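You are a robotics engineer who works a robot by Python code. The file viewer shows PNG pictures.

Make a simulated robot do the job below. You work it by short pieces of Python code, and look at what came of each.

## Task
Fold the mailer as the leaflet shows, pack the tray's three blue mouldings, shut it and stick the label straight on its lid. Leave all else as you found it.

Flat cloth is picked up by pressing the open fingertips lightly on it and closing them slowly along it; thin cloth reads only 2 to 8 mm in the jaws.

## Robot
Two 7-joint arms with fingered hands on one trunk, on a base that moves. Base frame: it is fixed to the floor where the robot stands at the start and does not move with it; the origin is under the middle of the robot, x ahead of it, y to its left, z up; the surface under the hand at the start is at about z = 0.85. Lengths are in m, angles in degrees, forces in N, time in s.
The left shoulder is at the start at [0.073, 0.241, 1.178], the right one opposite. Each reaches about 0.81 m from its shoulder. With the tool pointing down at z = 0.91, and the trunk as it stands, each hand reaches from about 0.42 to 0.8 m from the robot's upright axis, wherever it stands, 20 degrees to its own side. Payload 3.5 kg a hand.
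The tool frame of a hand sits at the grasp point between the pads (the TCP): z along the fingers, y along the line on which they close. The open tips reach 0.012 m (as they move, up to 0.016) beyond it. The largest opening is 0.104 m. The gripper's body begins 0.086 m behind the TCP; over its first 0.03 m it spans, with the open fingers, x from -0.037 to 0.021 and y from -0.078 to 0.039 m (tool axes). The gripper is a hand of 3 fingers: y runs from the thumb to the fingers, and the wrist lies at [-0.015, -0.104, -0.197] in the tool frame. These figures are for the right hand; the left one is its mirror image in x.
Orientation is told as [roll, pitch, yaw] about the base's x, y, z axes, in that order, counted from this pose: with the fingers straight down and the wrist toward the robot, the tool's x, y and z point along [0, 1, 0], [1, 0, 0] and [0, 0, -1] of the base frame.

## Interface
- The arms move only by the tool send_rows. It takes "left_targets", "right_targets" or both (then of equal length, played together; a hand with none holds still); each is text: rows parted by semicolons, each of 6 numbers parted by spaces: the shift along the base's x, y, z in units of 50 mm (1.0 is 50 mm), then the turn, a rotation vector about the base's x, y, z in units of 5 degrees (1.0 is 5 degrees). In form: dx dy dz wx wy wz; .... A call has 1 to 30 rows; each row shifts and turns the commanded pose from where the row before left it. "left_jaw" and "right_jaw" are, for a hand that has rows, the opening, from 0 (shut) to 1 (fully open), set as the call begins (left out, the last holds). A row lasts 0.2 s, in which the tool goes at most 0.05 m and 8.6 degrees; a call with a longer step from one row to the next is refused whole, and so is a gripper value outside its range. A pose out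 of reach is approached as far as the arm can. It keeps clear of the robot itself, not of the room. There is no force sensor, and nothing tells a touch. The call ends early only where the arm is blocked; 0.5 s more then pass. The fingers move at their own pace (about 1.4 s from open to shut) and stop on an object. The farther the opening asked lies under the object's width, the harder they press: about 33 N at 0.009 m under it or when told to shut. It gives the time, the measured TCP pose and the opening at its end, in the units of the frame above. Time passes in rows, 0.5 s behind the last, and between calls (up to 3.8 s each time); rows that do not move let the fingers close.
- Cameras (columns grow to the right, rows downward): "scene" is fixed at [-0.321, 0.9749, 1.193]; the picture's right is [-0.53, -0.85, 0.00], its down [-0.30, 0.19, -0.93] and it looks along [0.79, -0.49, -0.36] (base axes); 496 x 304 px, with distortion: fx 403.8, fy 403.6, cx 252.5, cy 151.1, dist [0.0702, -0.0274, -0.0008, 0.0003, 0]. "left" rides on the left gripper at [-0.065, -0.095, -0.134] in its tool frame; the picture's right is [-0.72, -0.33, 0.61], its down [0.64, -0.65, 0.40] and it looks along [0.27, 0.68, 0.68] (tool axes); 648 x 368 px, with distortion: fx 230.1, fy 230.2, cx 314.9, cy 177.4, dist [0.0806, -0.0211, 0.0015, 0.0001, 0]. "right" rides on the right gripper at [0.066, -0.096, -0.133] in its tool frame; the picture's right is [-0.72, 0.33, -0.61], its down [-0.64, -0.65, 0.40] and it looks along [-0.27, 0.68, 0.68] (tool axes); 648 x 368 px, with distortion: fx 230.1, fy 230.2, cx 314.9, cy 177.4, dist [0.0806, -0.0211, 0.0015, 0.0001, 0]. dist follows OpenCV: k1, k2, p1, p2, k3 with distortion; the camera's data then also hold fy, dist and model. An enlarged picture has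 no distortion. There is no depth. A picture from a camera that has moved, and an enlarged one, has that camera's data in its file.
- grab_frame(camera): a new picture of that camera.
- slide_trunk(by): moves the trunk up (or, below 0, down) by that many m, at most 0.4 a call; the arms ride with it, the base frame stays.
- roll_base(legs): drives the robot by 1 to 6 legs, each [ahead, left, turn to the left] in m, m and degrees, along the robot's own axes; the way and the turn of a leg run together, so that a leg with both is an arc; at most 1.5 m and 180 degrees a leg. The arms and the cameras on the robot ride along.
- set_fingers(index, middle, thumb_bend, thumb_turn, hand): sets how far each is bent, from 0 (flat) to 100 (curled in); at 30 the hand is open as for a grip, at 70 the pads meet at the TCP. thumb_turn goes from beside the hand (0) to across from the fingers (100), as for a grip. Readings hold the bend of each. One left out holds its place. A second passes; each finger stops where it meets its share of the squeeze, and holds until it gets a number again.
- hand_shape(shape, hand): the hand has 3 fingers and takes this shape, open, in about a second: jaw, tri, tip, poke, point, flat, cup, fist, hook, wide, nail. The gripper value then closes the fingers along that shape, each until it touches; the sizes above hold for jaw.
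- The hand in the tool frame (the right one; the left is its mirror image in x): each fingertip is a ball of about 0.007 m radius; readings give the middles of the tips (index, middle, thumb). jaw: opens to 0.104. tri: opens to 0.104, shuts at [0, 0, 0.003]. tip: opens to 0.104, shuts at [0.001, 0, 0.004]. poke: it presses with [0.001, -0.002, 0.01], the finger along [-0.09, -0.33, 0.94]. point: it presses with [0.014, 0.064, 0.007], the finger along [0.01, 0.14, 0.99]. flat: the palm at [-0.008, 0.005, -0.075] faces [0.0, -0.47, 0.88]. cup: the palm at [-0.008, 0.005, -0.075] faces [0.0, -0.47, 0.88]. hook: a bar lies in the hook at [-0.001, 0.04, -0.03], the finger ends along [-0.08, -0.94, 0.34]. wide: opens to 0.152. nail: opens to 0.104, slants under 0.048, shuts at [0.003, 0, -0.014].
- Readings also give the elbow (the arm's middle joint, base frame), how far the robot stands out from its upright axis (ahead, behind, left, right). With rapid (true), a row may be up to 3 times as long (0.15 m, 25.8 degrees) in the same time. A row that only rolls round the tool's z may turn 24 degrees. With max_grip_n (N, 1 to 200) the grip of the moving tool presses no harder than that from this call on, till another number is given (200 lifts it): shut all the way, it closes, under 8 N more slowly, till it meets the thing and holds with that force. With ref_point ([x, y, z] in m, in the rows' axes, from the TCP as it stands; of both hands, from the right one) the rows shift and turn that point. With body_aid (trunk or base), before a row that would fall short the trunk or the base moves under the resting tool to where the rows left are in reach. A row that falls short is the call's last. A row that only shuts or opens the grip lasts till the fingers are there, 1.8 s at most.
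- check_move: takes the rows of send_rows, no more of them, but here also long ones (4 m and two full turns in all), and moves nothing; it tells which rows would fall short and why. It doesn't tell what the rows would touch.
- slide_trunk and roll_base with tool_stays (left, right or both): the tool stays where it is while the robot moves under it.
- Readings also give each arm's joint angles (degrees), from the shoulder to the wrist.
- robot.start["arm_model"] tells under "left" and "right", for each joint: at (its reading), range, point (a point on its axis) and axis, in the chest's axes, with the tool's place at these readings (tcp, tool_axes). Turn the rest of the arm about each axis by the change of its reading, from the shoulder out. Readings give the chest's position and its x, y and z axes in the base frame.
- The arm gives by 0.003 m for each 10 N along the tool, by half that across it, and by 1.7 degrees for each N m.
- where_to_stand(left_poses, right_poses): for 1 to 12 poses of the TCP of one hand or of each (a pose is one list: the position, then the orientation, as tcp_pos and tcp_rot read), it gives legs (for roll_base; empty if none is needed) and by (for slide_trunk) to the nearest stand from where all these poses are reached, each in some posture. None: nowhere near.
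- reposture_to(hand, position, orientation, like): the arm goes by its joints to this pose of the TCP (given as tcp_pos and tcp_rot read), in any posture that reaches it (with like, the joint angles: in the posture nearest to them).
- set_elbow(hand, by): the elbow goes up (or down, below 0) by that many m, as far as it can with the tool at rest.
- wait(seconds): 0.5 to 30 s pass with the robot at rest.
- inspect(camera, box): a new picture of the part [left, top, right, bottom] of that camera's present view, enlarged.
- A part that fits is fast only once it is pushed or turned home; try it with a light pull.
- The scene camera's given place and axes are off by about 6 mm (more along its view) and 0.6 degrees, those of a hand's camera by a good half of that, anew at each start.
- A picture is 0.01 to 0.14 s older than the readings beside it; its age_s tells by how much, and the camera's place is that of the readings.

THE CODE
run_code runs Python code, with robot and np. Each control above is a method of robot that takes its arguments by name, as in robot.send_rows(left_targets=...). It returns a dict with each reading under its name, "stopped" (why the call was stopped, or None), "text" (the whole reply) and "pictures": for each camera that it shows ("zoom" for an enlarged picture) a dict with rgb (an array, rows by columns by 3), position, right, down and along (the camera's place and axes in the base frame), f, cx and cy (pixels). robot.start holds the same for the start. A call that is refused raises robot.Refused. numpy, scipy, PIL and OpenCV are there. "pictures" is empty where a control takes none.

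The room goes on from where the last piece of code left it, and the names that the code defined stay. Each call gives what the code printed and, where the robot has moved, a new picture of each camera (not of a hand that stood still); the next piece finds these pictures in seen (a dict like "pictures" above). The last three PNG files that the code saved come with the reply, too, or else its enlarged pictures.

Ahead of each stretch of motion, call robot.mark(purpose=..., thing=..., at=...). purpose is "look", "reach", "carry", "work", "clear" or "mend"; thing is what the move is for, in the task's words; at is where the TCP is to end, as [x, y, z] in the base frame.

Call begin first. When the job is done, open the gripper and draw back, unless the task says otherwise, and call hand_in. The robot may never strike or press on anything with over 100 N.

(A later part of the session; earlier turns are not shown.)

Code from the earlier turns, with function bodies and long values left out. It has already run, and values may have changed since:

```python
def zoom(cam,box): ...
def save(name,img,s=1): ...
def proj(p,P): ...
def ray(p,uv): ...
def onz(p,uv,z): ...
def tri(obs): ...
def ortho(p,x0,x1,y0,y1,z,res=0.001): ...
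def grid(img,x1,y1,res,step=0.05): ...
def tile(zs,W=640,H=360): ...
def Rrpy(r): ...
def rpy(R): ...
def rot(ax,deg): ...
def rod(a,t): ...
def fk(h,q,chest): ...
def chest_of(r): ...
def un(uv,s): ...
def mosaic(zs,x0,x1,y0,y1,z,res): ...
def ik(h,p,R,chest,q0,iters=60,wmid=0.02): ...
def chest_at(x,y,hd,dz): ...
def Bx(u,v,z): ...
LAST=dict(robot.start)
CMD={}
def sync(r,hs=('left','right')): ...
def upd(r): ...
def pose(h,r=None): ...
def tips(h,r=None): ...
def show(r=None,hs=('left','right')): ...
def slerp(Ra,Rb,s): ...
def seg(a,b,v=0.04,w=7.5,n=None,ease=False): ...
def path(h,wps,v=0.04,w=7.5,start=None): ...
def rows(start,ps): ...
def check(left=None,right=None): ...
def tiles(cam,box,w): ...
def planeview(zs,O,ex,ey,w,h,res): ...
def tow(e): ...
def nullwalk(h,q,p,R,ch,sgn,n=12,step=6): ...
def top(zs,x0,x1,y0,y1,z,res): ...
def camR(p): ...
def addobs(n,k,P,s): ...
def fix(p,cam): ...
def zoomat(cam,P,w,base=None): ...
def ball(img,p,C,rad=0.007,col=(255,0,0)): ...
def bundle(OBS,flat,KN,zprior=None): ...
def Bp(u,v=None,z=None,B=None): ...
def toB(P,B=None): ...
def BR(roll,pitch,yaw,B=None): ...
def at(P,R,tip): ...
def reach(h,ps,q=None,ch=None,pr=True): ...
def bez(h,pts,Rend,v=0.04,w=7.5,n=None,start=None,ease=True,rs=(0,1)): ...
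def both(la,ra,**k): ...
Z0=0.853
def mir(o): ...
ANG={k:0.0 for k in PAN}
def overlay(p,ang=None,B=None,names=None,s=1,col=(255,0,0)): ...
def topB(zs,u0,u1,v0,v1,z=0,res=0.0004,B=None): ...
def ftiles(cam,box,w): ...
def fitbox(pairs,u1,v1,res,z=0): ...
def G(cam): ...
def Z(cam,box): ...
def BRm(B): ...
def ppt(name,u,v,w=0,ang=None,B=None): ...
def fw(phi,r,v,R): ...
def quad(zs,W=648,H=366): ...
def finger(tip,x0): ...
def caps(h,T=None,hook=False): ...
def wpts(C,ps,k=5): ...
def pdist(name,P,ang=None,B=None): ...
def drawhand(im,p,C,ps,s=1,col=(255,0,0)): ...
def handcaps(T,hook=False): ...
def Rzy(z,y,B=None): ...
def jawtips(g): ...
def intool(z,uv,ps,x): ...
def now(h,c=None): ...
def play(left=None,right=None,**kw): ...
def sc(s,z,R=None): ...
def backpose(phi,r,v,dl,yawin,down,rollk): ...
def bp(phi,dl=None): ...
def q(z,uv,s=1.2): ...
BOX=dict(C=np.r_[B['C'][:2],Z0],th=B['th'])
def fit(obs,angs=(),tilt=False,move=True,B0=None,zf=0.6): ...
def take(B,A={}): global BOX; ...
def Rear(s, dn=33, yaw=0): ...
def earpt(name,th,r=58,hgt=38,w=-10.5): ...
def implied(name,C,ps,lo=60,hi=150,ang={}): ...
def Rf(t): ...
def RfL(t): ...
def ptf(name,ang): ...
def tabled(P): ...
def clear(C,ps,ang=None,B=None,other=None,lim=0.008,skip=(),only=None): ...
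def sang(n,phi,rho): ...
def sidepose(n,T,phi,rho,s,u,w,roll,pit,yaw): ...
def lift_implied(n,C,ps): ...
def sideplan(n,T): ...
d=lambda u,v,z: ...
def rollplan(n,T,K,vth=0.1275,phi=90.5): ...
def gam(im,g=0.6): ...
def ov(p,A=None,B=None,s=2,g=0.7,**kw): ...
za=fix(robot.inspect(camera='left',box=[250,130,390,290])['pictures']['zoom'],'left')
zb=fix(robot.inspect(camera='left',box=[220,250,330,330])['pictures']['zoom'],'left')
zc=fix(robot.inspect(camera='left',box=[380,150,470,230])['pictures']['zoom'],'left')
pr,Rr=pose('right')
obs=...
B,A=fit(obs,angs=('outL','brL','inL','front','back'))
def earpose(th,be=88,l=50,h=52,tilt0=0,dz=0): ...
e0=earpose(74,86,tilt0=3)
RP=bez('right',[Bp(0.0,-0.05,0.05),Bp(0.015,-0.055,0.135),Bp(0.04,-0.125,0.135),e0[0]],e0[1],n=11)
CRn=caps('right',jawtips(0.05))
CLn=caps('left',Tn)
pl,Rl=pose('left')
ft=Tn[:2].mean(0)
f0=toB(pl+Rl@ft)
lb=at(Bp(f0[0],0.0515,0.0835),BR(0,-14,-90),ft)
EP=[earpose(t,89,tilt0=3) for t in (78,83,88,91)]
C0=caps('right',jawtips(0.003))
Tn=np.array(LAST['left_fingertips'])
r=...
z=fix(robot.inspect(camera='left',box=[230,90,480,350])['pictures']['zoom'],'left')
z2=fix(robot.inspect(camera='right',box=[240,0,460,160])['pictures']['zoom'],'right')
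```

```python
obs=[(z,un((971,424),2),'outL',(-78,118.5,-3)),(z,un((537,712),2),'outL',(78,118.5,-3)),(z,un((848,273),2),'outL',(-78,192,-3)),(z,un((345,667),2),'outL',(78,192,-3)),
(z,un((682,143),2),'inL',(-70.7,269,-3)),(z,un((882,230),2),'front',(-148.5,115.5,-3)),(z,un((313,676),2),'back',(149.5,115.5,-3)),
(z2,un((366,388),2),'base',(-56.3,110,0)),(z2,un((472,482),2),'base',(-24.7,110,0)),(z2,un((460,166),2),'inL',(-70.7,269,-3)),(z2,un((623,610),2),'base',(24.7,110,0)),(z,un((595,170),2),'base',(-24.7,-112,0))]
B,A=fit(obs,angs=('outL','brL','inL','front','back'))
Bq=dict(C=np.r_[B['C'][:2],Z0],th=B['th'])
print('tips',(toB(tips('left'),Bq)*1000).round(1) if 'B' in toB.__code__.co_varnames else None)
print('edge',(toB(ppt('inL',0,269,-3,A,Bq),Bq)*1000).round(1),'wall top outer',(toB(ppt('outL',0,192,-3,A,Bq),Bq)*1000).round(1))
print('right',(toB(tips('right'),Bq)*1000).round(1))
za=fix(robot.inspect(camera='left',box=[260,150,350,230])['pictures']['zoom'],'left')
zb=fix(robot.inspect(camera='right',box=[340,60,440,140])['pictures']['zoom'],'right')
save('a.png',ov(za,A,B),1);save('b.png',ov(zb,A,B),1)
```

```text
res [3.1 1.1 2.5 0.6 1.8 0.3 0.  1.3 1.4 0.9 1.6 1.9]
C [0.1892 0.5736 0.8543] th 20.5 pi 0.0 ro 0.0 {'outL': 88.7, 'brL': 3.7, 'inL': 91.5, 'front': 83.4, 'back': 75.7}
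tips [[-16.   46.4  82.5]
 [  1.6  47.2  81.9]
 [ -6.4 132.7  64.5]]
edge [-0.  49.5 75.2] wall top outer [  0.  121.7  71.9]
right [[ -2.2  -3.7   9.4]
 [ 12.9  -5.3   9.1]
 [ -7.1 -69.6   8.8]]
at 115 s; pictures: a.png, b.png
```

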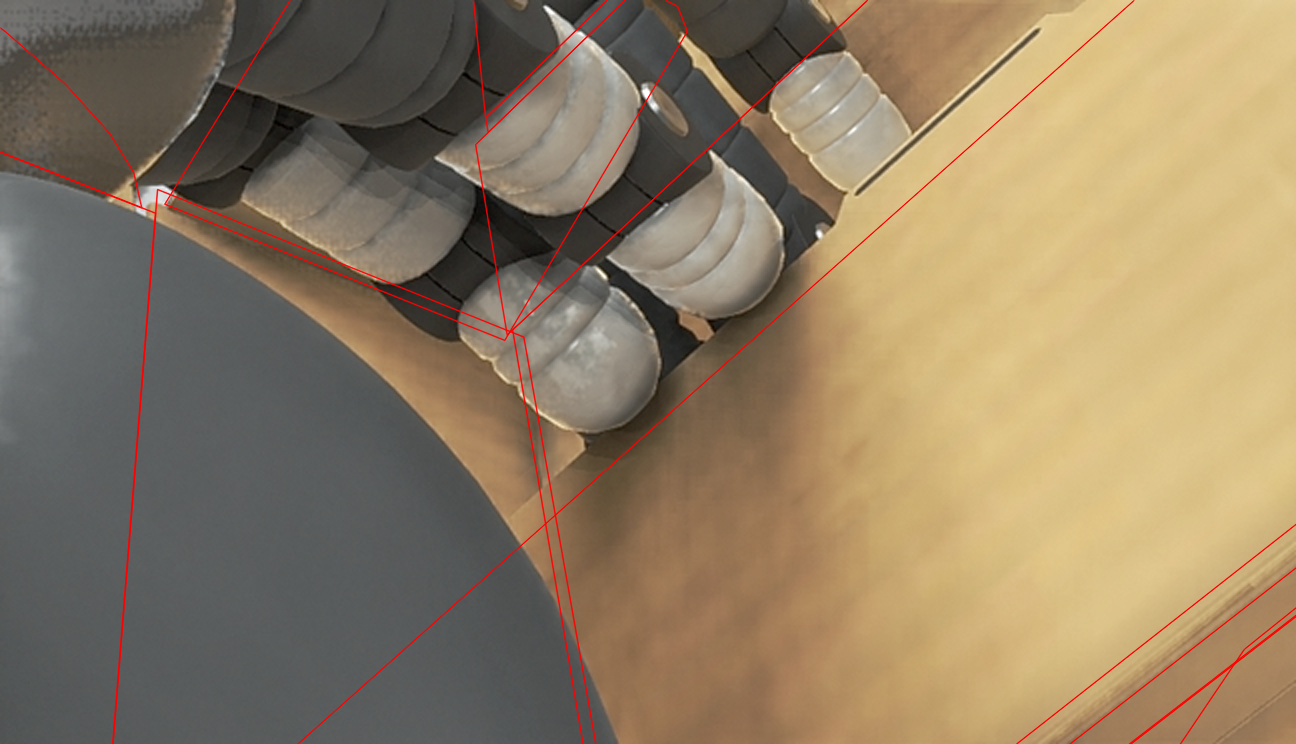

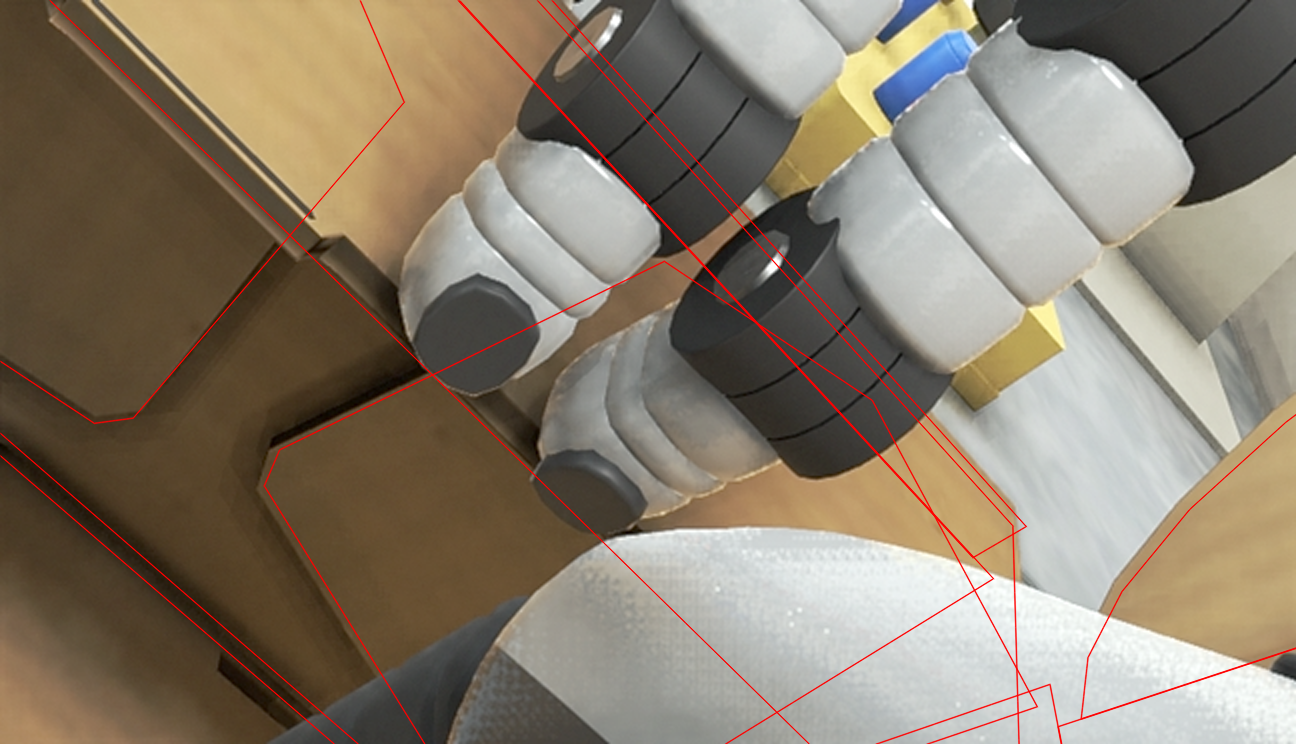

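```python
take(B,{'front':83,'back':75}); ANG.update(sang('L',89,92))
p,R=CMD['left']; lc=(p+[0,0,0.001],R)
print((toB(lc[0]+np.array(jawtips(0.05))*[-1,1,1]@R.T)*1000).round(1))
robot.mark(purpose='mend',thing='mailer: left inner panel',at=[float(x) for x in lc[0]])
r=play(left=[lc,lc,lc],left_jaw=0.48); print((toB(tips('left'))*1000).round(1))
z=fix(robot.inspect(camera='left',box=[230,90,480,350])['pictures']['zoom'],'left')
z2=fix(robot.inspect(camera='right',box=[240,0,460,160])['pictures']['zoom'],'right')
save('a.png',ov(z,sang('L',90,88)),1);save('b.png',ov(z2,sang('L',90,88)),1)
```

```text
[[-15.8  61.9  81.4]
 [  1.2  61.1  80.7]
 [ -9.2 126.   66. ]]
t 116.7 stopped None
left [0.1485 0.661  0.9274] [ -0.1 -13.3 -70.2] err mm [ 1.4  2.  -2.5] deg [ 0.6  0.3 -0.2] gap 0.0564 jaw [46.0, 44.0, 52.0, 100.0]
   q [39.1, 42.0, -37.7, 113.6, 89.8, -72.1, -45.0] tips [[-0.006, 0.0376, 0.0039], [0.0104, 0.0399, 0.0045], [-0.0005, -0.028, 0.0033]]
[[-14.   58.7  79.3]
 [  2.4  56.1  79.2]
 [ -7.7 122.6  64.7]]
at 117 s; pictures: scene, left, a.png, b.png
```

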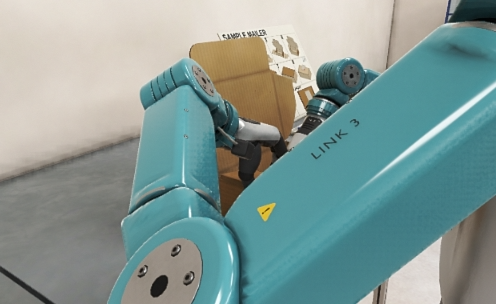

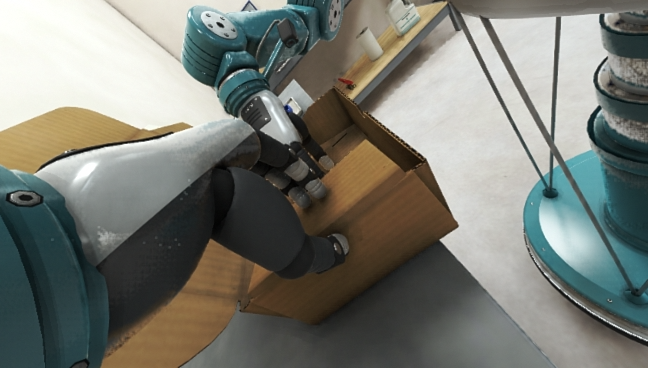

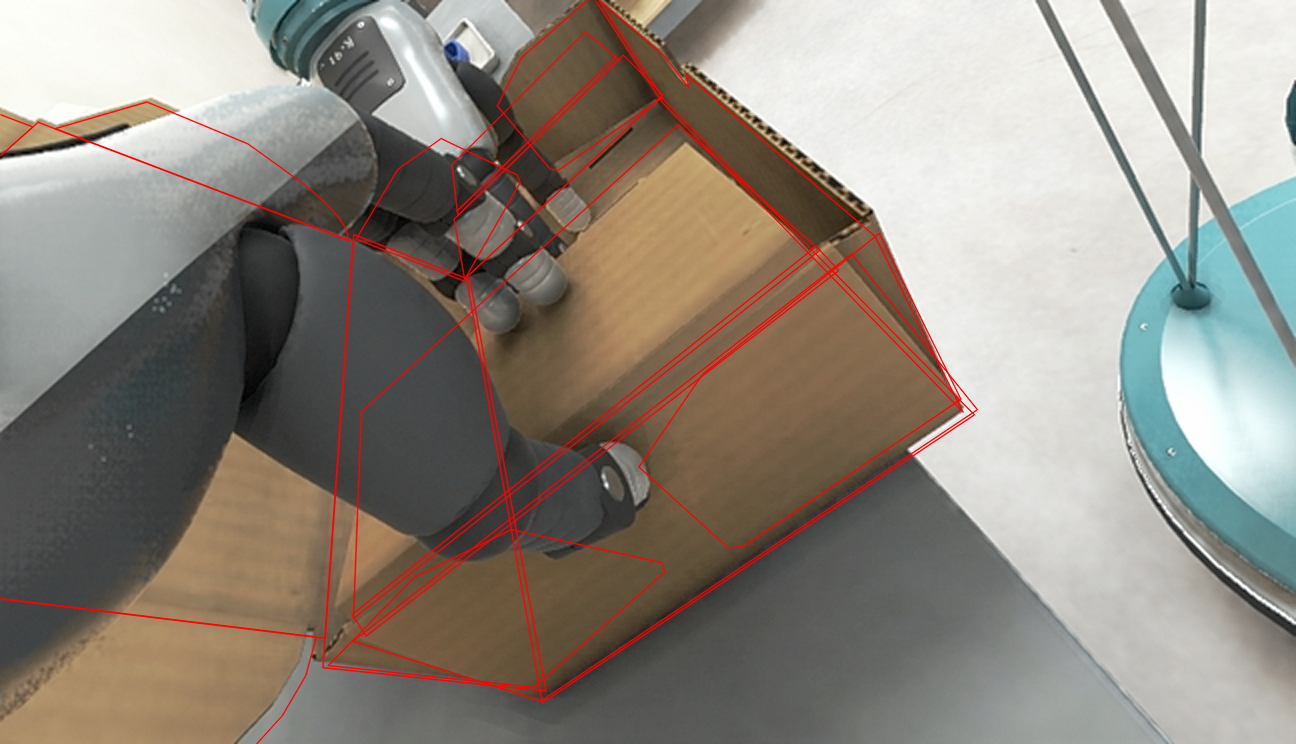

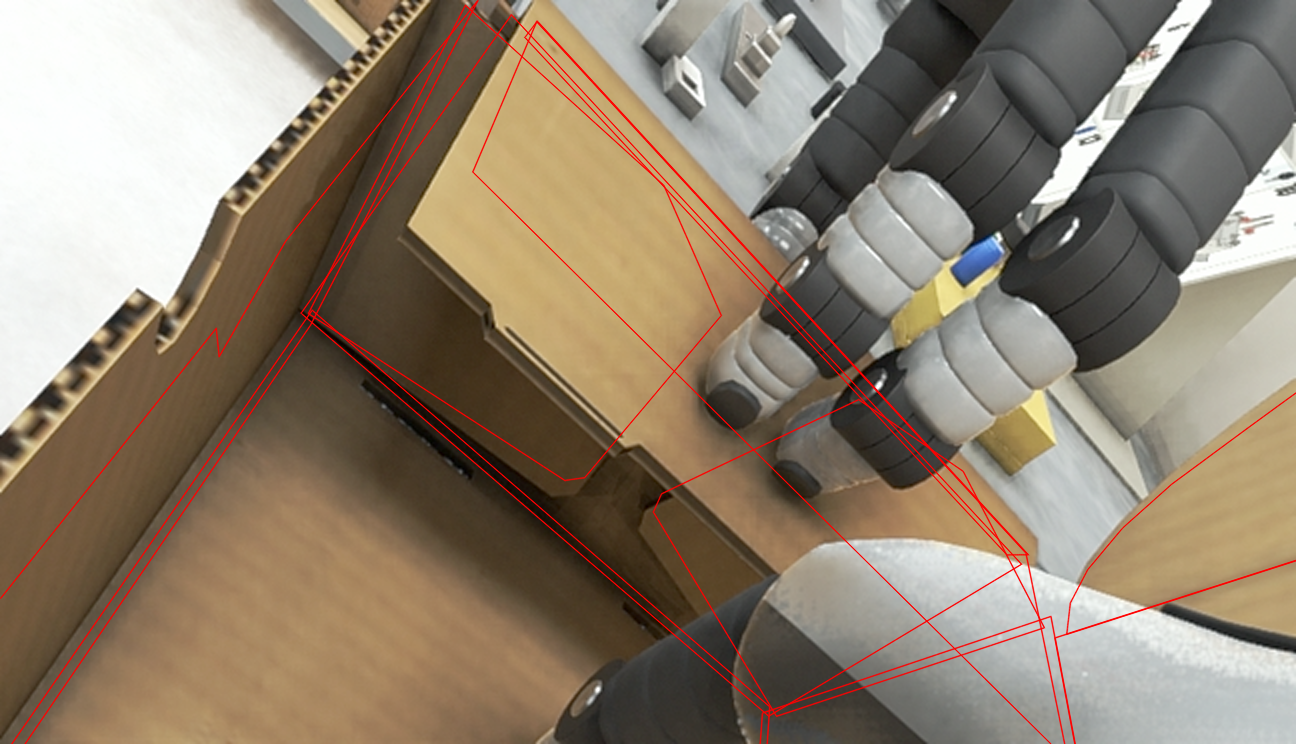

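```python
obs=[(z,un((962,408),2),'outL',(-78,118.5,-3)),(z,un((538,702),2),'outL',(78,118.5,-3)),(z,un((840,255),2),'outL',(-78,192,-3)),
(z,un((687,147),2),'inL',(-70.7,269,-3)),(z,un((873,213),2),'front',(-148.5,115.5,-3)),(z,un((316,659),2),'back',(149.5,115.5,-3)),
(z2,un((361,385),2),'base',(-56.3,110,0)),(z2,un((469,480),2),'base',(-24.7,110,0)),(z2,un((409,226),2),'inL',(-70.7,269,-3)),(z2,un((623,608),2),'base',(24.7,110,0)),(z,un((593,168),2),'base',(-24.7,-112,0)),(z,un((631,128),2),'base',(-56.3,-112,0))]
B,A=fit(obs,angs=('outL','brL','inL','front','back'),tilt=True)
take(B,{k:A[k] for k in ('front','back')})
e0=earpose(75,86,tilt0=3)
RP=bez('right',[Bp(0.0,-0.055,0.05),Bp(0.015,-0.06,0.135),Bp(0.04,-0.125,0.135),e0[0]],e0[1],n=10)
CLn=caps('left');lb=pose('left')
bad=[clear(CRn,p,other=(CLn,lb),lim=0.005) for p in RP];print(bad)
if not any(bad[1:]):
    robot.mark(purpose='mend',thing='mailer: back wall (by its right ear)',at=[float(x) for x in e0[0]])
    r=play(right=RP); show(r)
    print((toB(tips('right'))*1000).round(1),(toB(tips('left'))*1000).round(1))
    l=G('left');rr=G('right');save('a.png',ov(l,A,s=1.5),1);save('b.png',ov(rr,A,s=1.5),1)
```

```text
res [3.4 1.1 2.4 2.2 0.3 0.7 2.5 2.5 2.5 2.2 1.  1.4]
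C [0.1906 0.5709 0.8526] th 21.1 pi 0.1 ro 0.7 {'outL': 88.9, 'brL': 52.7, 'inL': 47.0, 'front': 83.3, 'back': 75.0}
[{}, {}, {}, {}, {}, {}, {}, {}, {}, {}]
t 120.6 stopped None
right [0.2719 0.475  0.919 ] [ -4.3   0.3 111.4] err mm [-0.5  0.1  4.4] deg [-0.2 -0.4  0.3] gap 0.0502 jaw [51.0, 51.0, 51.0, 100.0]
   q [45.9, 33.5, -38.9, 107.7, 74.3, -83.5, -41.1] tips [[0.0059, 0.032, 0.0039], [-0.0103, 0.0322, 0.0034], [0.0004, -0.033, 0.0028]]
t 120.6 stopped None
left [0.1469 0.66   0.9295] [  0.  -13.4 -70.2] err mm [-0.2  1.  -0.4] deg [ 0.6  0.2 -0.2] gap 0.0494 jaw [52.0, 51.0, 51.0, 100.0]
   q [39.2, 41.9, -37.6, 113.8, 89.8, -72.1, -44.8] tips [[-0.0057, 0.0308, 0.0037], [0.0103, 0.0317, 0.0045], [-0.0003, -0.0332, 0.0037]]
right [0.2719 0.475  0.919 ] [ -4.3   0.3 111.4] err mm [-0.5  0.1  4.4] deg [-0.2 -0.4  0.3] gap 0.0502 jaw [51.0, 51.0, 51.0, 100.0]
   q [45.9, 33.5, -38.9, 107.7, 74.3, -83.5, -41.1] tips [[0.0059, 0.032, 0.0039], [-0.0103, 0.0322, 0.0034], [0.0004, -0.033, 0.0028]]
[[  35.6  -86.7   61.5]
 [  51.7  -86.4   63.2]
 [  41.4 -151.7   63.4]] [[-15.2  68.2  80. ]
 [  0.8  66.8  79.5]
 [ -8.4 130.3  65.2]]
at 121 s; pictures: scene, right, left, a.png, b.png
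```

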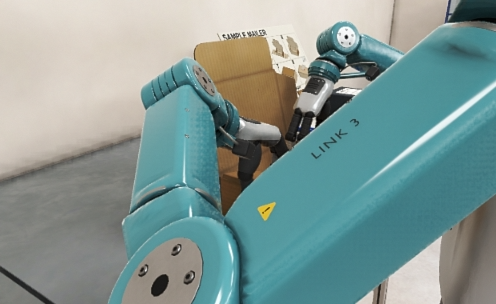

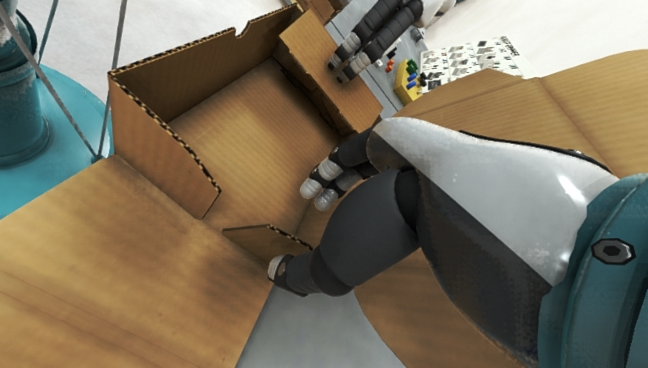

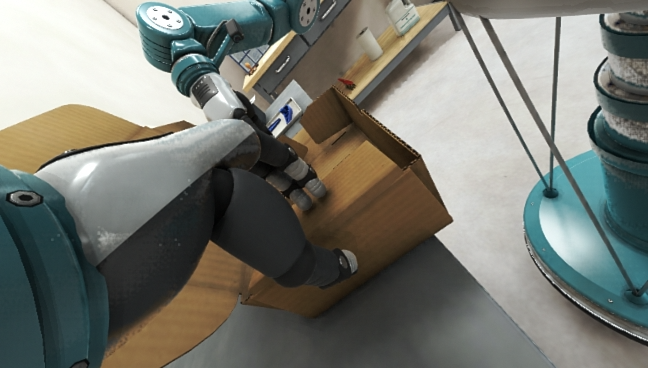

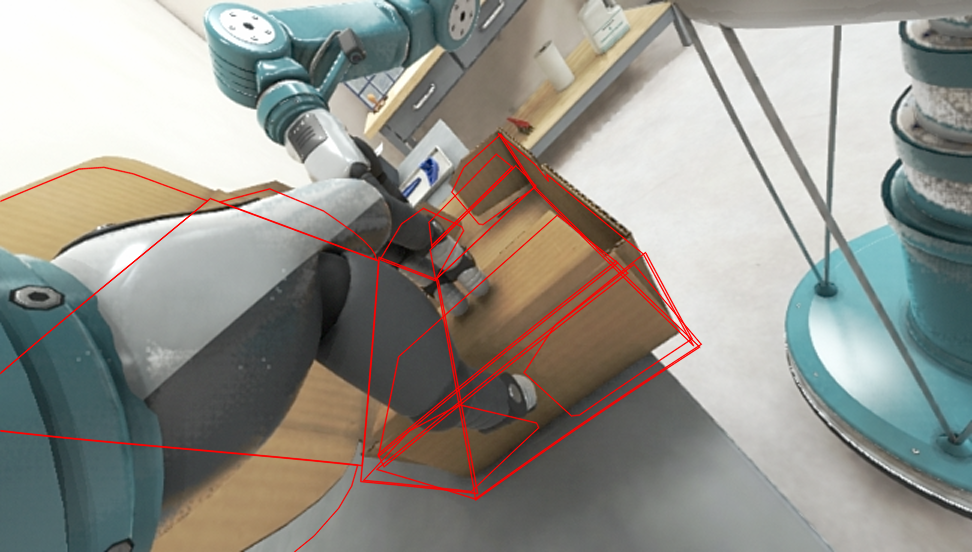

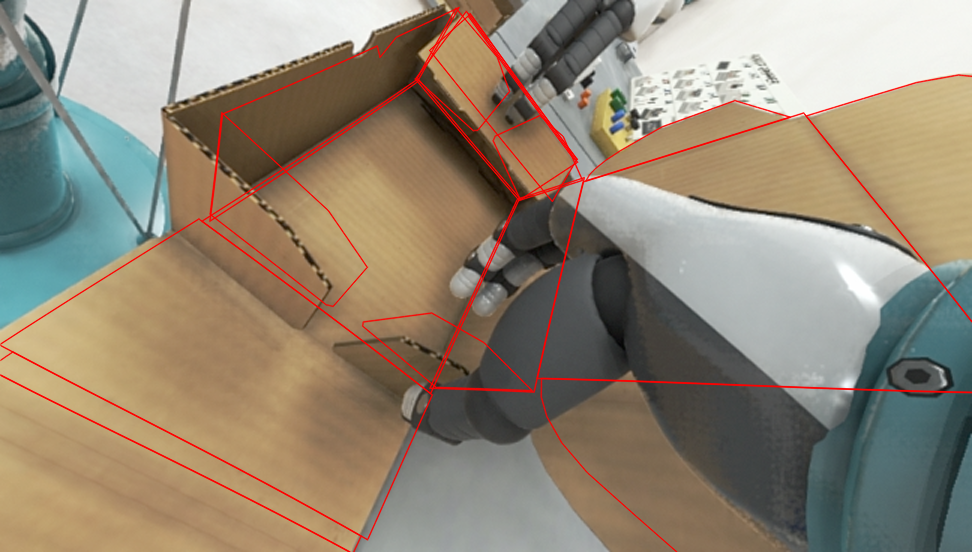

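```python
z=fix(robot.inspect(camera='left',box=[230,70,480,340])['pictures']['zoom'],'left')
z2=fix(robot.inspect(camera='right',box=[90,0,400,290])['pictures']['zoom'],'right')
z3=fix(robot.inspect(camera='right',box=[190,170,350,300])['pictures']['zoom'],'right')
save('a.png',gam(z['rgb'],0.7),2);save('b.png',gam(z2['rgb'],0.7),2);save('c.png',gam(z3['rgb'],0.7),2)
```

```text
at 121 s; pictures: a.png, b.png, c.png
```

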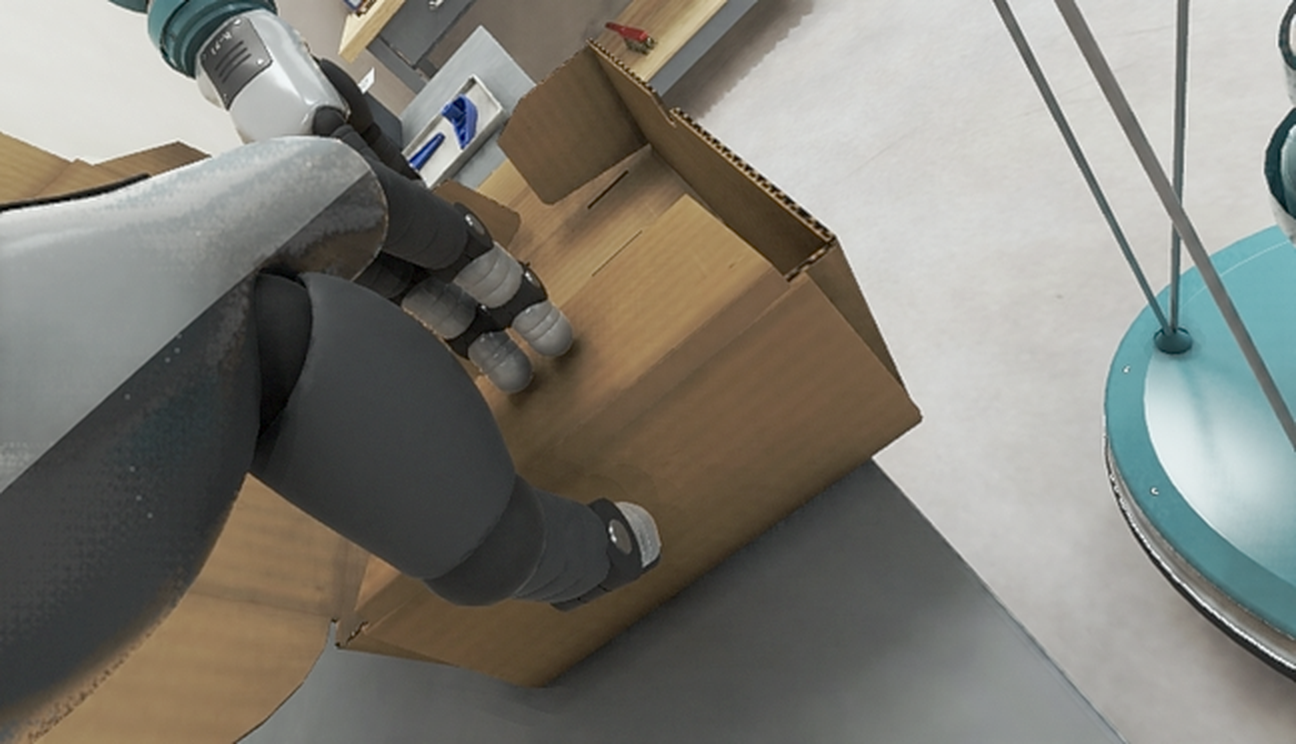

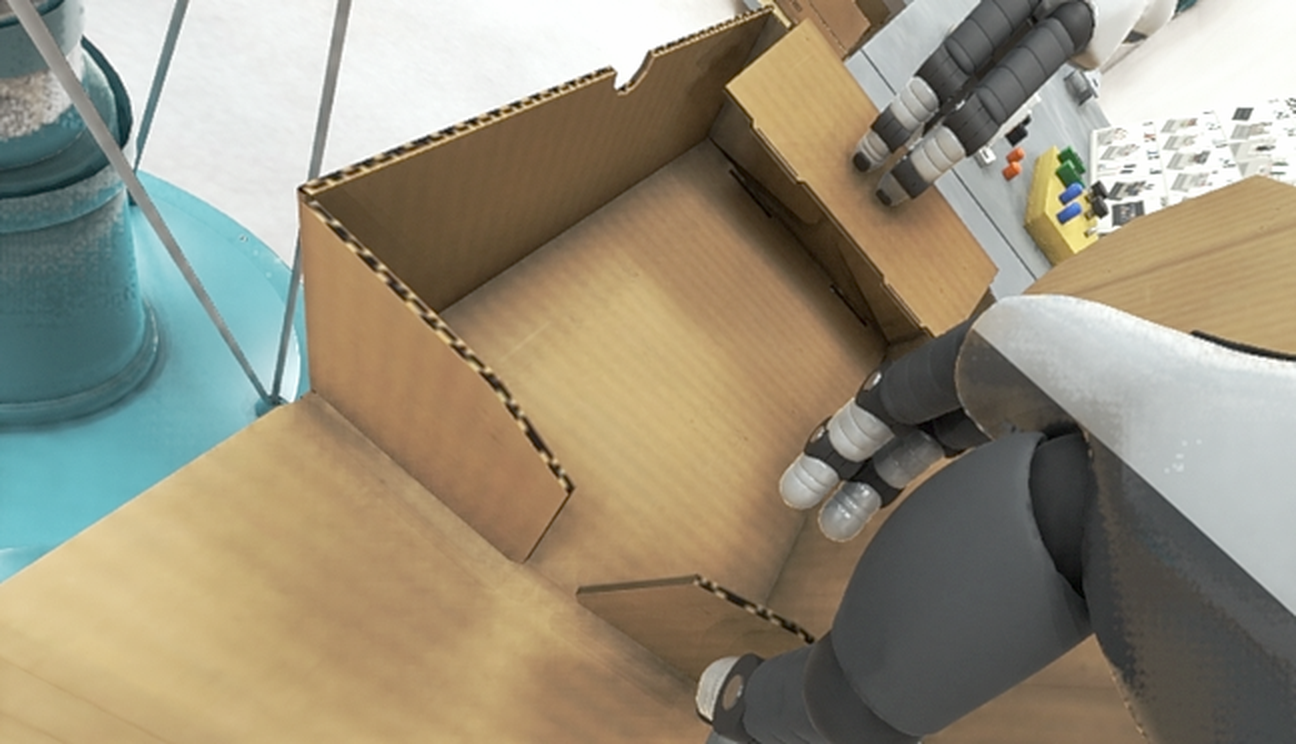

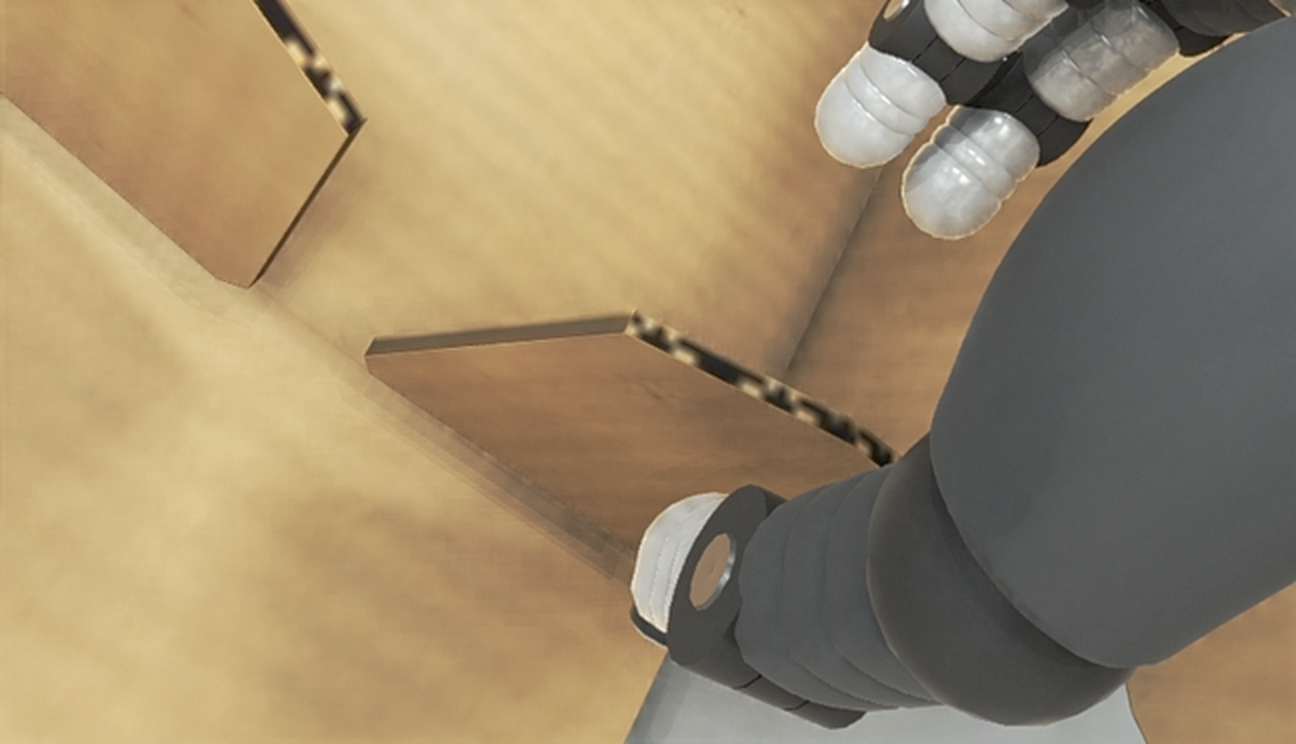

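```python
obs=[(z,un((921,417),2),'outL',(-78,118.5,-3)),(z,un((541,688),2),'outL',(78,118.5,-3)),(z,un((805,275),2),'outL',(-78,192,-3)),
(z,un((686,195),2),'inL',(-70.7,269,-3)),(z,un((835,238),2),'front',(-148.5,115.5,-3)),(z,un((337,648),2),'back',(149.5,115.5,-3)),(z,un((592,38),2),'front',(-148.5,-115.5,-3)),
(z,un((589,208),2),'base',(-24.7,-112,0)),(z,un((627,171),2),'base',(-56.3,-112,0)),
(z2,un((730,170),2),'base',(-56.3,110,0)),(z2,un((770,217),2),'base',(-24.7,110,0)),(z2,un((726,85),2),'inL',(-70.7,269,-3)),(z2,un((931,333),2),'inL',(70.7,269,-3)),(z2,un((832,288),2),'base',(24.7,110,0)),
(z2,un((300,188),2),'front',(-148.5,-115.5,-3)),(z2,un((311,392),2),'outR',(-78,-118.5,0)),(z2,un((708,137),2),'base',(-75,114,0)),
(z3,un((366,356),2),'beR',(131.5,-187.3,-3)),(z3,un((626,332),2),'beR',(144.5,-162,-3)),(z3,un((352,132),2),'feR',(-131.3,-187.3,-3))]
B,A=fit(obs,angs=('outL','brL','inL','front','back','beR','feR'),tilt=True)
save('a.png',ov(z,A,B),1);save('b.png',ov(z2,A,B),1)
Bq=dict(C=np.r_[B['C'][:2],Z0],th=B['th'])
print('L',(toB(tips('left'),Bq)*1000).round(1));print('R',(toB(tips('right'),Bq)*1000).round(1))
print([(toB(ppt('base',u,v,0,A,B),Bq)*1000).round(1) for u,v in((-76,118),(76,118),(76,-118),(-76,-118))])
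```

```text
res [ 3.2  0.5  1.7  1.8  1.6 15.6  0.7  2.   2.6  1.6  2.3  2.  13.   0.9  1.1  2.   1.8  3.1  8.3  1.4]
C [0.1944 0.5572 0.852 ] th 20.6 pi 0.5 ro 0.0 {'outL': 89.6, 'brL': 27.6, 'inL': 77.0, 'front': 81.6, 'back': 93.5, 'beR': 77.0, 'feR': 83.6}
L [[-14.5  82.2  80. ]
 [  1.5  80.9  79.5]
 [ -8.2 144.4  65.2]]
R [[  37.6  -72.3   61.5]
 [  53.7  -71.9   63.2]
 [  43.9 -137.2   63.4]]
[array([-76. , 118. ,  -0.2]), array([ 76. , 118. ,  -1.6]), array([  76. , -118. ,   -1.7]), array([ -76. , -118. ,   -0.4])]
at 121 s; pictures: a.png, b.png
```

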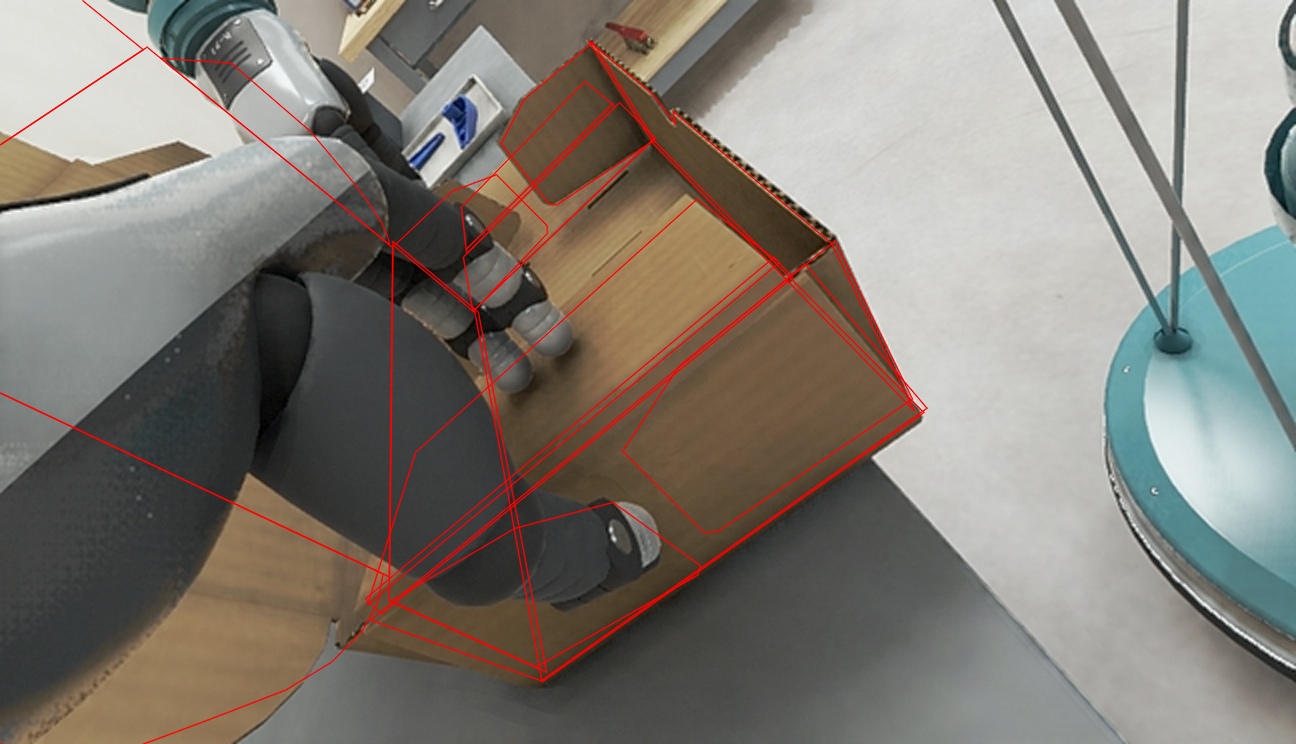

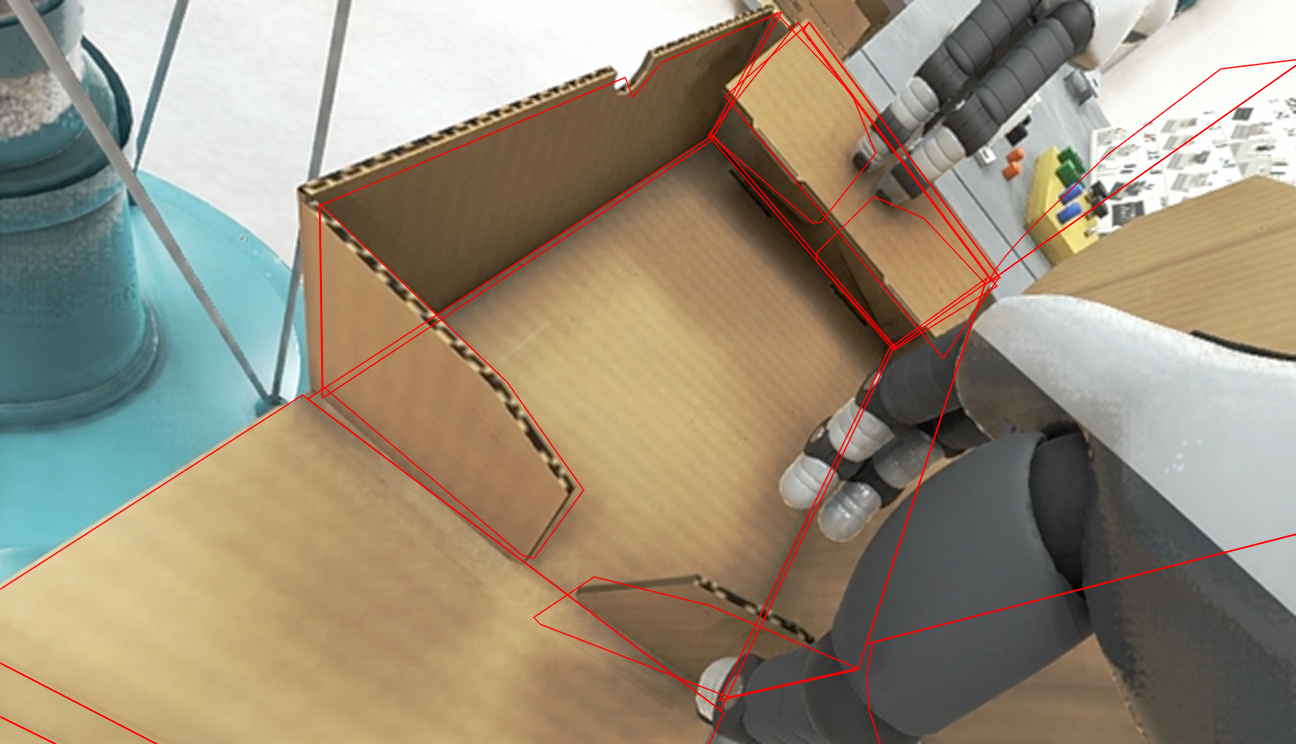

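```python
obs=[o for i,o in enumerate(obs) if i not in (12,17,18)]+[(z3,un((366,356),2),'beR',(84,-187.3,-3)),(z3,un((626,332),2),'beR',(131.5,-187.3,-3))]
B,A=fit(obs,angs=('outL','brL','inL','front','back','beR','feR'),tilt=True)
save('b.png',ov(z2,A,B),1)
take(B,A)
print('L',(toB(tips('left'))*1000).round(1));print('R',(toB(tips('right'))*1000).round(1))
for th in (A['back'],91): print((toB(earpose(th,A['beR'])[0])*1000).round(1))
```

```text
res [2.9 0.6 1.3 1.3 1.7 2.2 0.7 1.7 2.3 1.8 2.5 2.3 0.8 1.2 2.  2.  1.4 1.  0.3]
C [0.1948 0.5572 0.8518] th 20.6 pi 0.6 ro 0.0 {'outL': 89.5, 'brL': 26.6, 'inL': 77.5, 'front': 81.2, 'back': 77.4, 'beR': 83.8, 'feR': 83.6}
L [[-14.7  82.3  80. ]
 [  1.2  81.1  79.5]
 [ -8.5 144.5  65.2]]
R [[  37.2  -72.2   61.5]
 [  53.3  -71.8   63.2]
 [  43.5 -137.1   63.4]]
[  39.4 -120.9   60.1]
[  25.9 -120.9   49.6]
at 121 s; pictures: b.png
```

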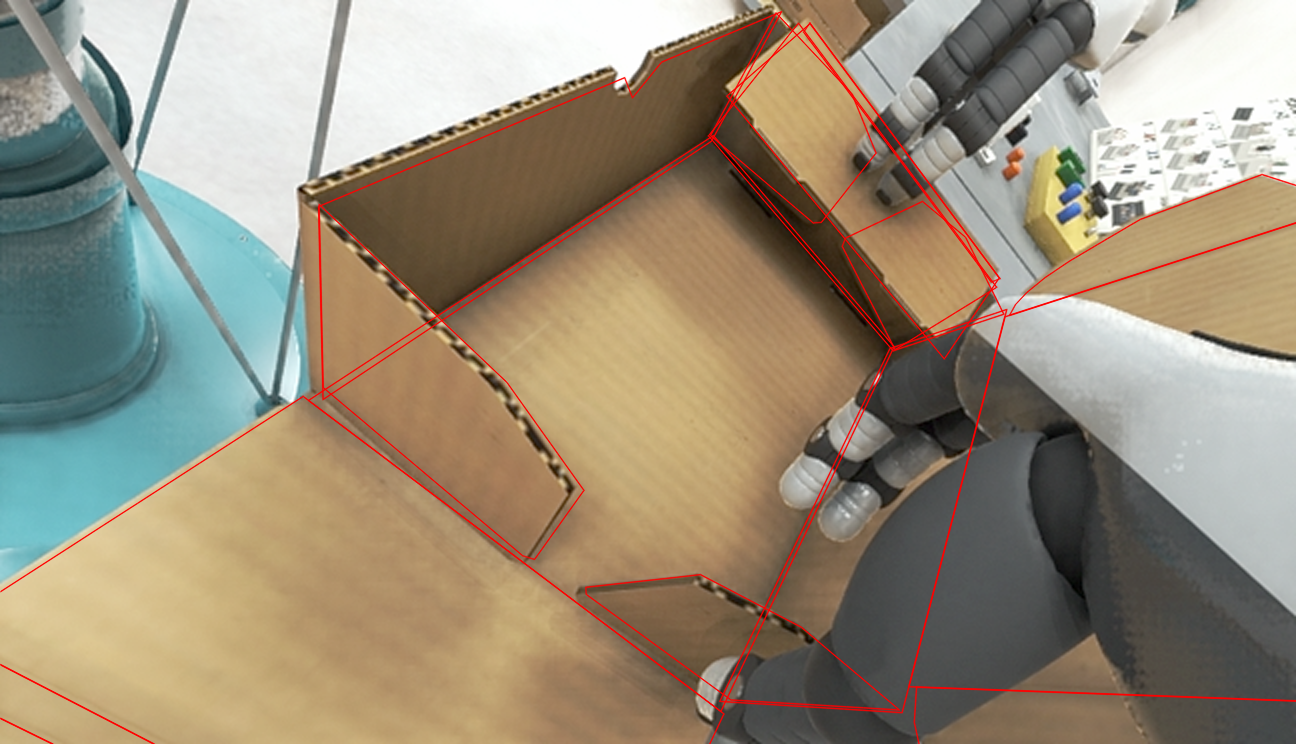

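```python
ev=Bp(0,1,0)-Bp(0,0,0);eu=Bp(1,0,0)-Bp(0,0,0)
e1=earpose(77.4,85,tilt0=1,dz=-0.002)
RP=seg(CMD['right'],e1,n=2)+[e1]*3+[earpose(t,b,tilt0=1,dz=d) for t,b,d in((80,86,-0.002),(84,87,-0.003),(88,88,-0.003),(91,88,-0.004))]
p,R=CMD['left'];l1=(p-ev*0.0085+[0,0,0.001],R);l2=(p-ev*0.0085+[0,0,0.005],R)
LP=seg(CMD['left'],l1,n=2)+[l1]+seg(l1,l2,n=2)+[l2]*4
print((toB(l2[0]+np.array(jawtips(0.032))*[-1,1,1]@R.T)*1000).round(1))
robot.mark(purpose='mend',thing='mailer: back wall (by its right ear)',at=[float(x) for x in RP[-1][0]])
r=play(left=LP,right=RP,left_jaw=0.31,right_jaw=0.0)
print('L',(toB(tips('left'))*1000).round(1));print('R',(toB(tips('right'))*1000).round(1))
z=fix(robot.inspect(camera='left',box=[230,70,480,340])['pictures']['zoom'],'left')
z2=fix(robot.inspect(camera='right',box=[90,0,400,290])['pictures']['zoom'],'right')
save('a.png',ov(z,{'back':91}),1);save('b.png',ov(z2,{'back':91}),1)
```

```text
[[-15.   79.5  84.2]
 [  2.   78.7  83.6]
 [ -8.5 126.2  73.2]]
t 122.9 stopped None
left [0.1508 0.6511 0.9332] [  0.  -13.4 -70.2] err mm [ 0.7  0.  -1.7] deg [ 0.6  0.2 -0.2] gap 0.0269 jaw [59.0, 59.0, 60.0, 100.0]
   q [40.1, 40.8, -38.3, 114.2, 88.8, -72.2, -43.0] tips [[-0.0063, 0.0211, 0.0043], [0.0116, 0.0209, 0.0043], [0.0007, -0.0211, 0.0027]]
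right [0.2612 0.4565 0.9028] [-18.3   0.5 110.8] err mm [1.1 0.  4.2] deg [-0.4 -0.5  0.2] gap 0.0003 jaw [70.0, 70.0, 68.0, 100.0]
   q [34.8, 41.1, -37.5, 122.2, 62.7, -72.5, -42.7] tips [[0.0059, 0.0071, 0.0044], [-0.0117, 0.0049, 0.0048], [0.0004, -0.0107, 0.0032]]
L [[-14.7  82.   80.9]
 [  3.2  81.9  80.9]
 [ -7.1 123.3  72.7]]
R [[  22.5 -110.6   43.7]
 [  39.3 -112.7   48.9]
 [  27.4 -128.4   46.7]]
at 123 s; pictures: scene, right, left, a.png, b.png
```

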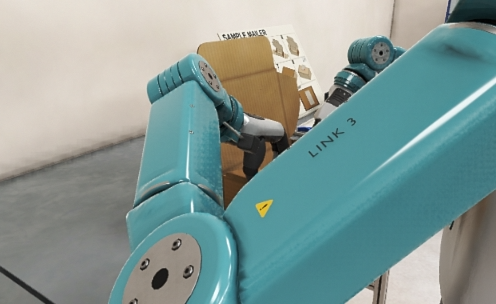

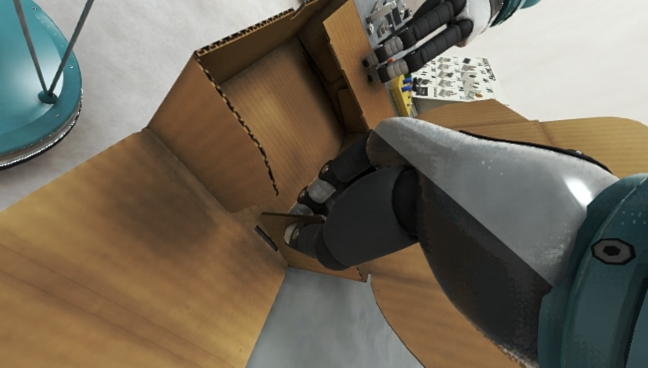

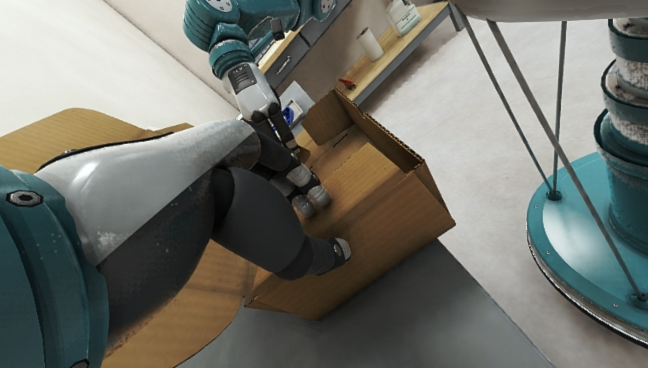

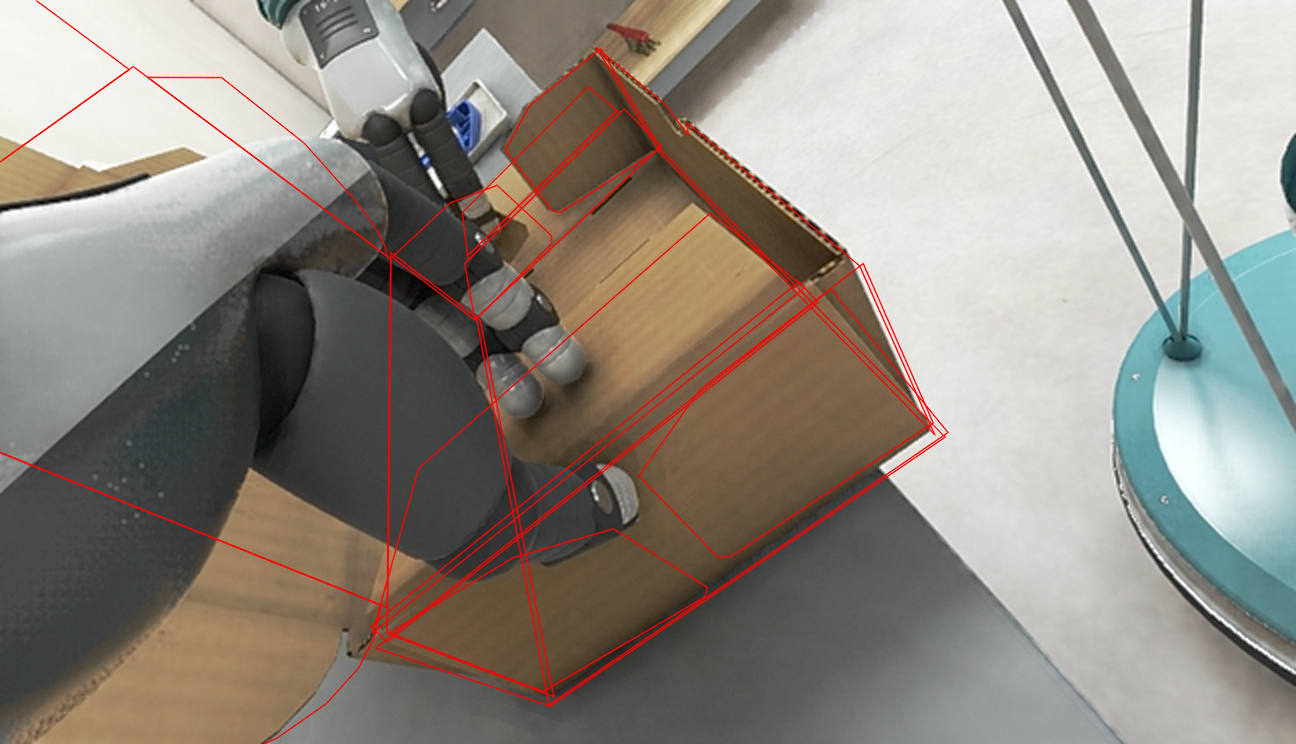

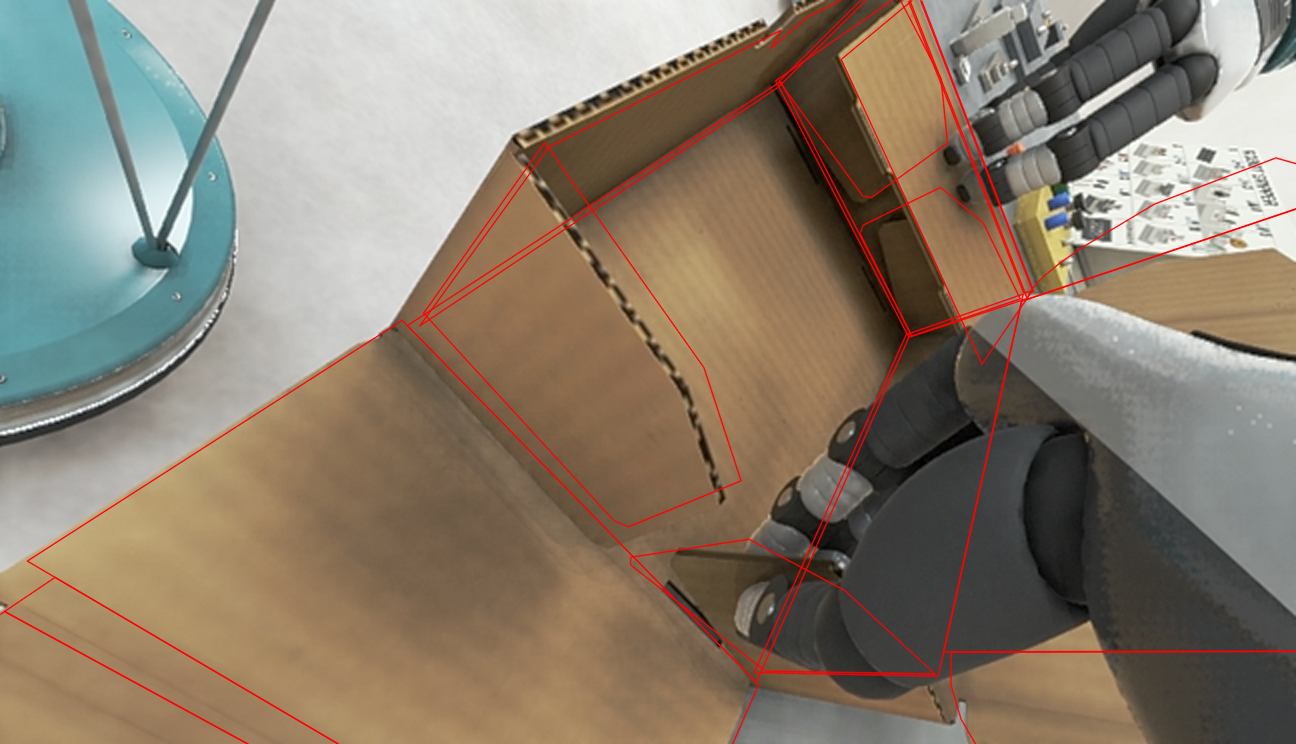

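```python
z3=fix(robot.inspect(camera='right',box=[240,180,400,300])['pictures']['zoom'],'right')
z4=fix(robot.inspect(camera='left',box=[225,260,325,330])['pictures']['zoom'],'left')
z5=fix(robot.inspect(camera='right',box=[290,20,400,150])['pictures']['zoom'],'right')
save('a.png',gam(z3['rgb'],0.6),2);save('b.png',gam(z4['rgb'],0.7),2);save('c.png',gam(z5['rgb'],0.55),2)
```

```text
at 123 s; pictures: a.png, b.png, c.png
```

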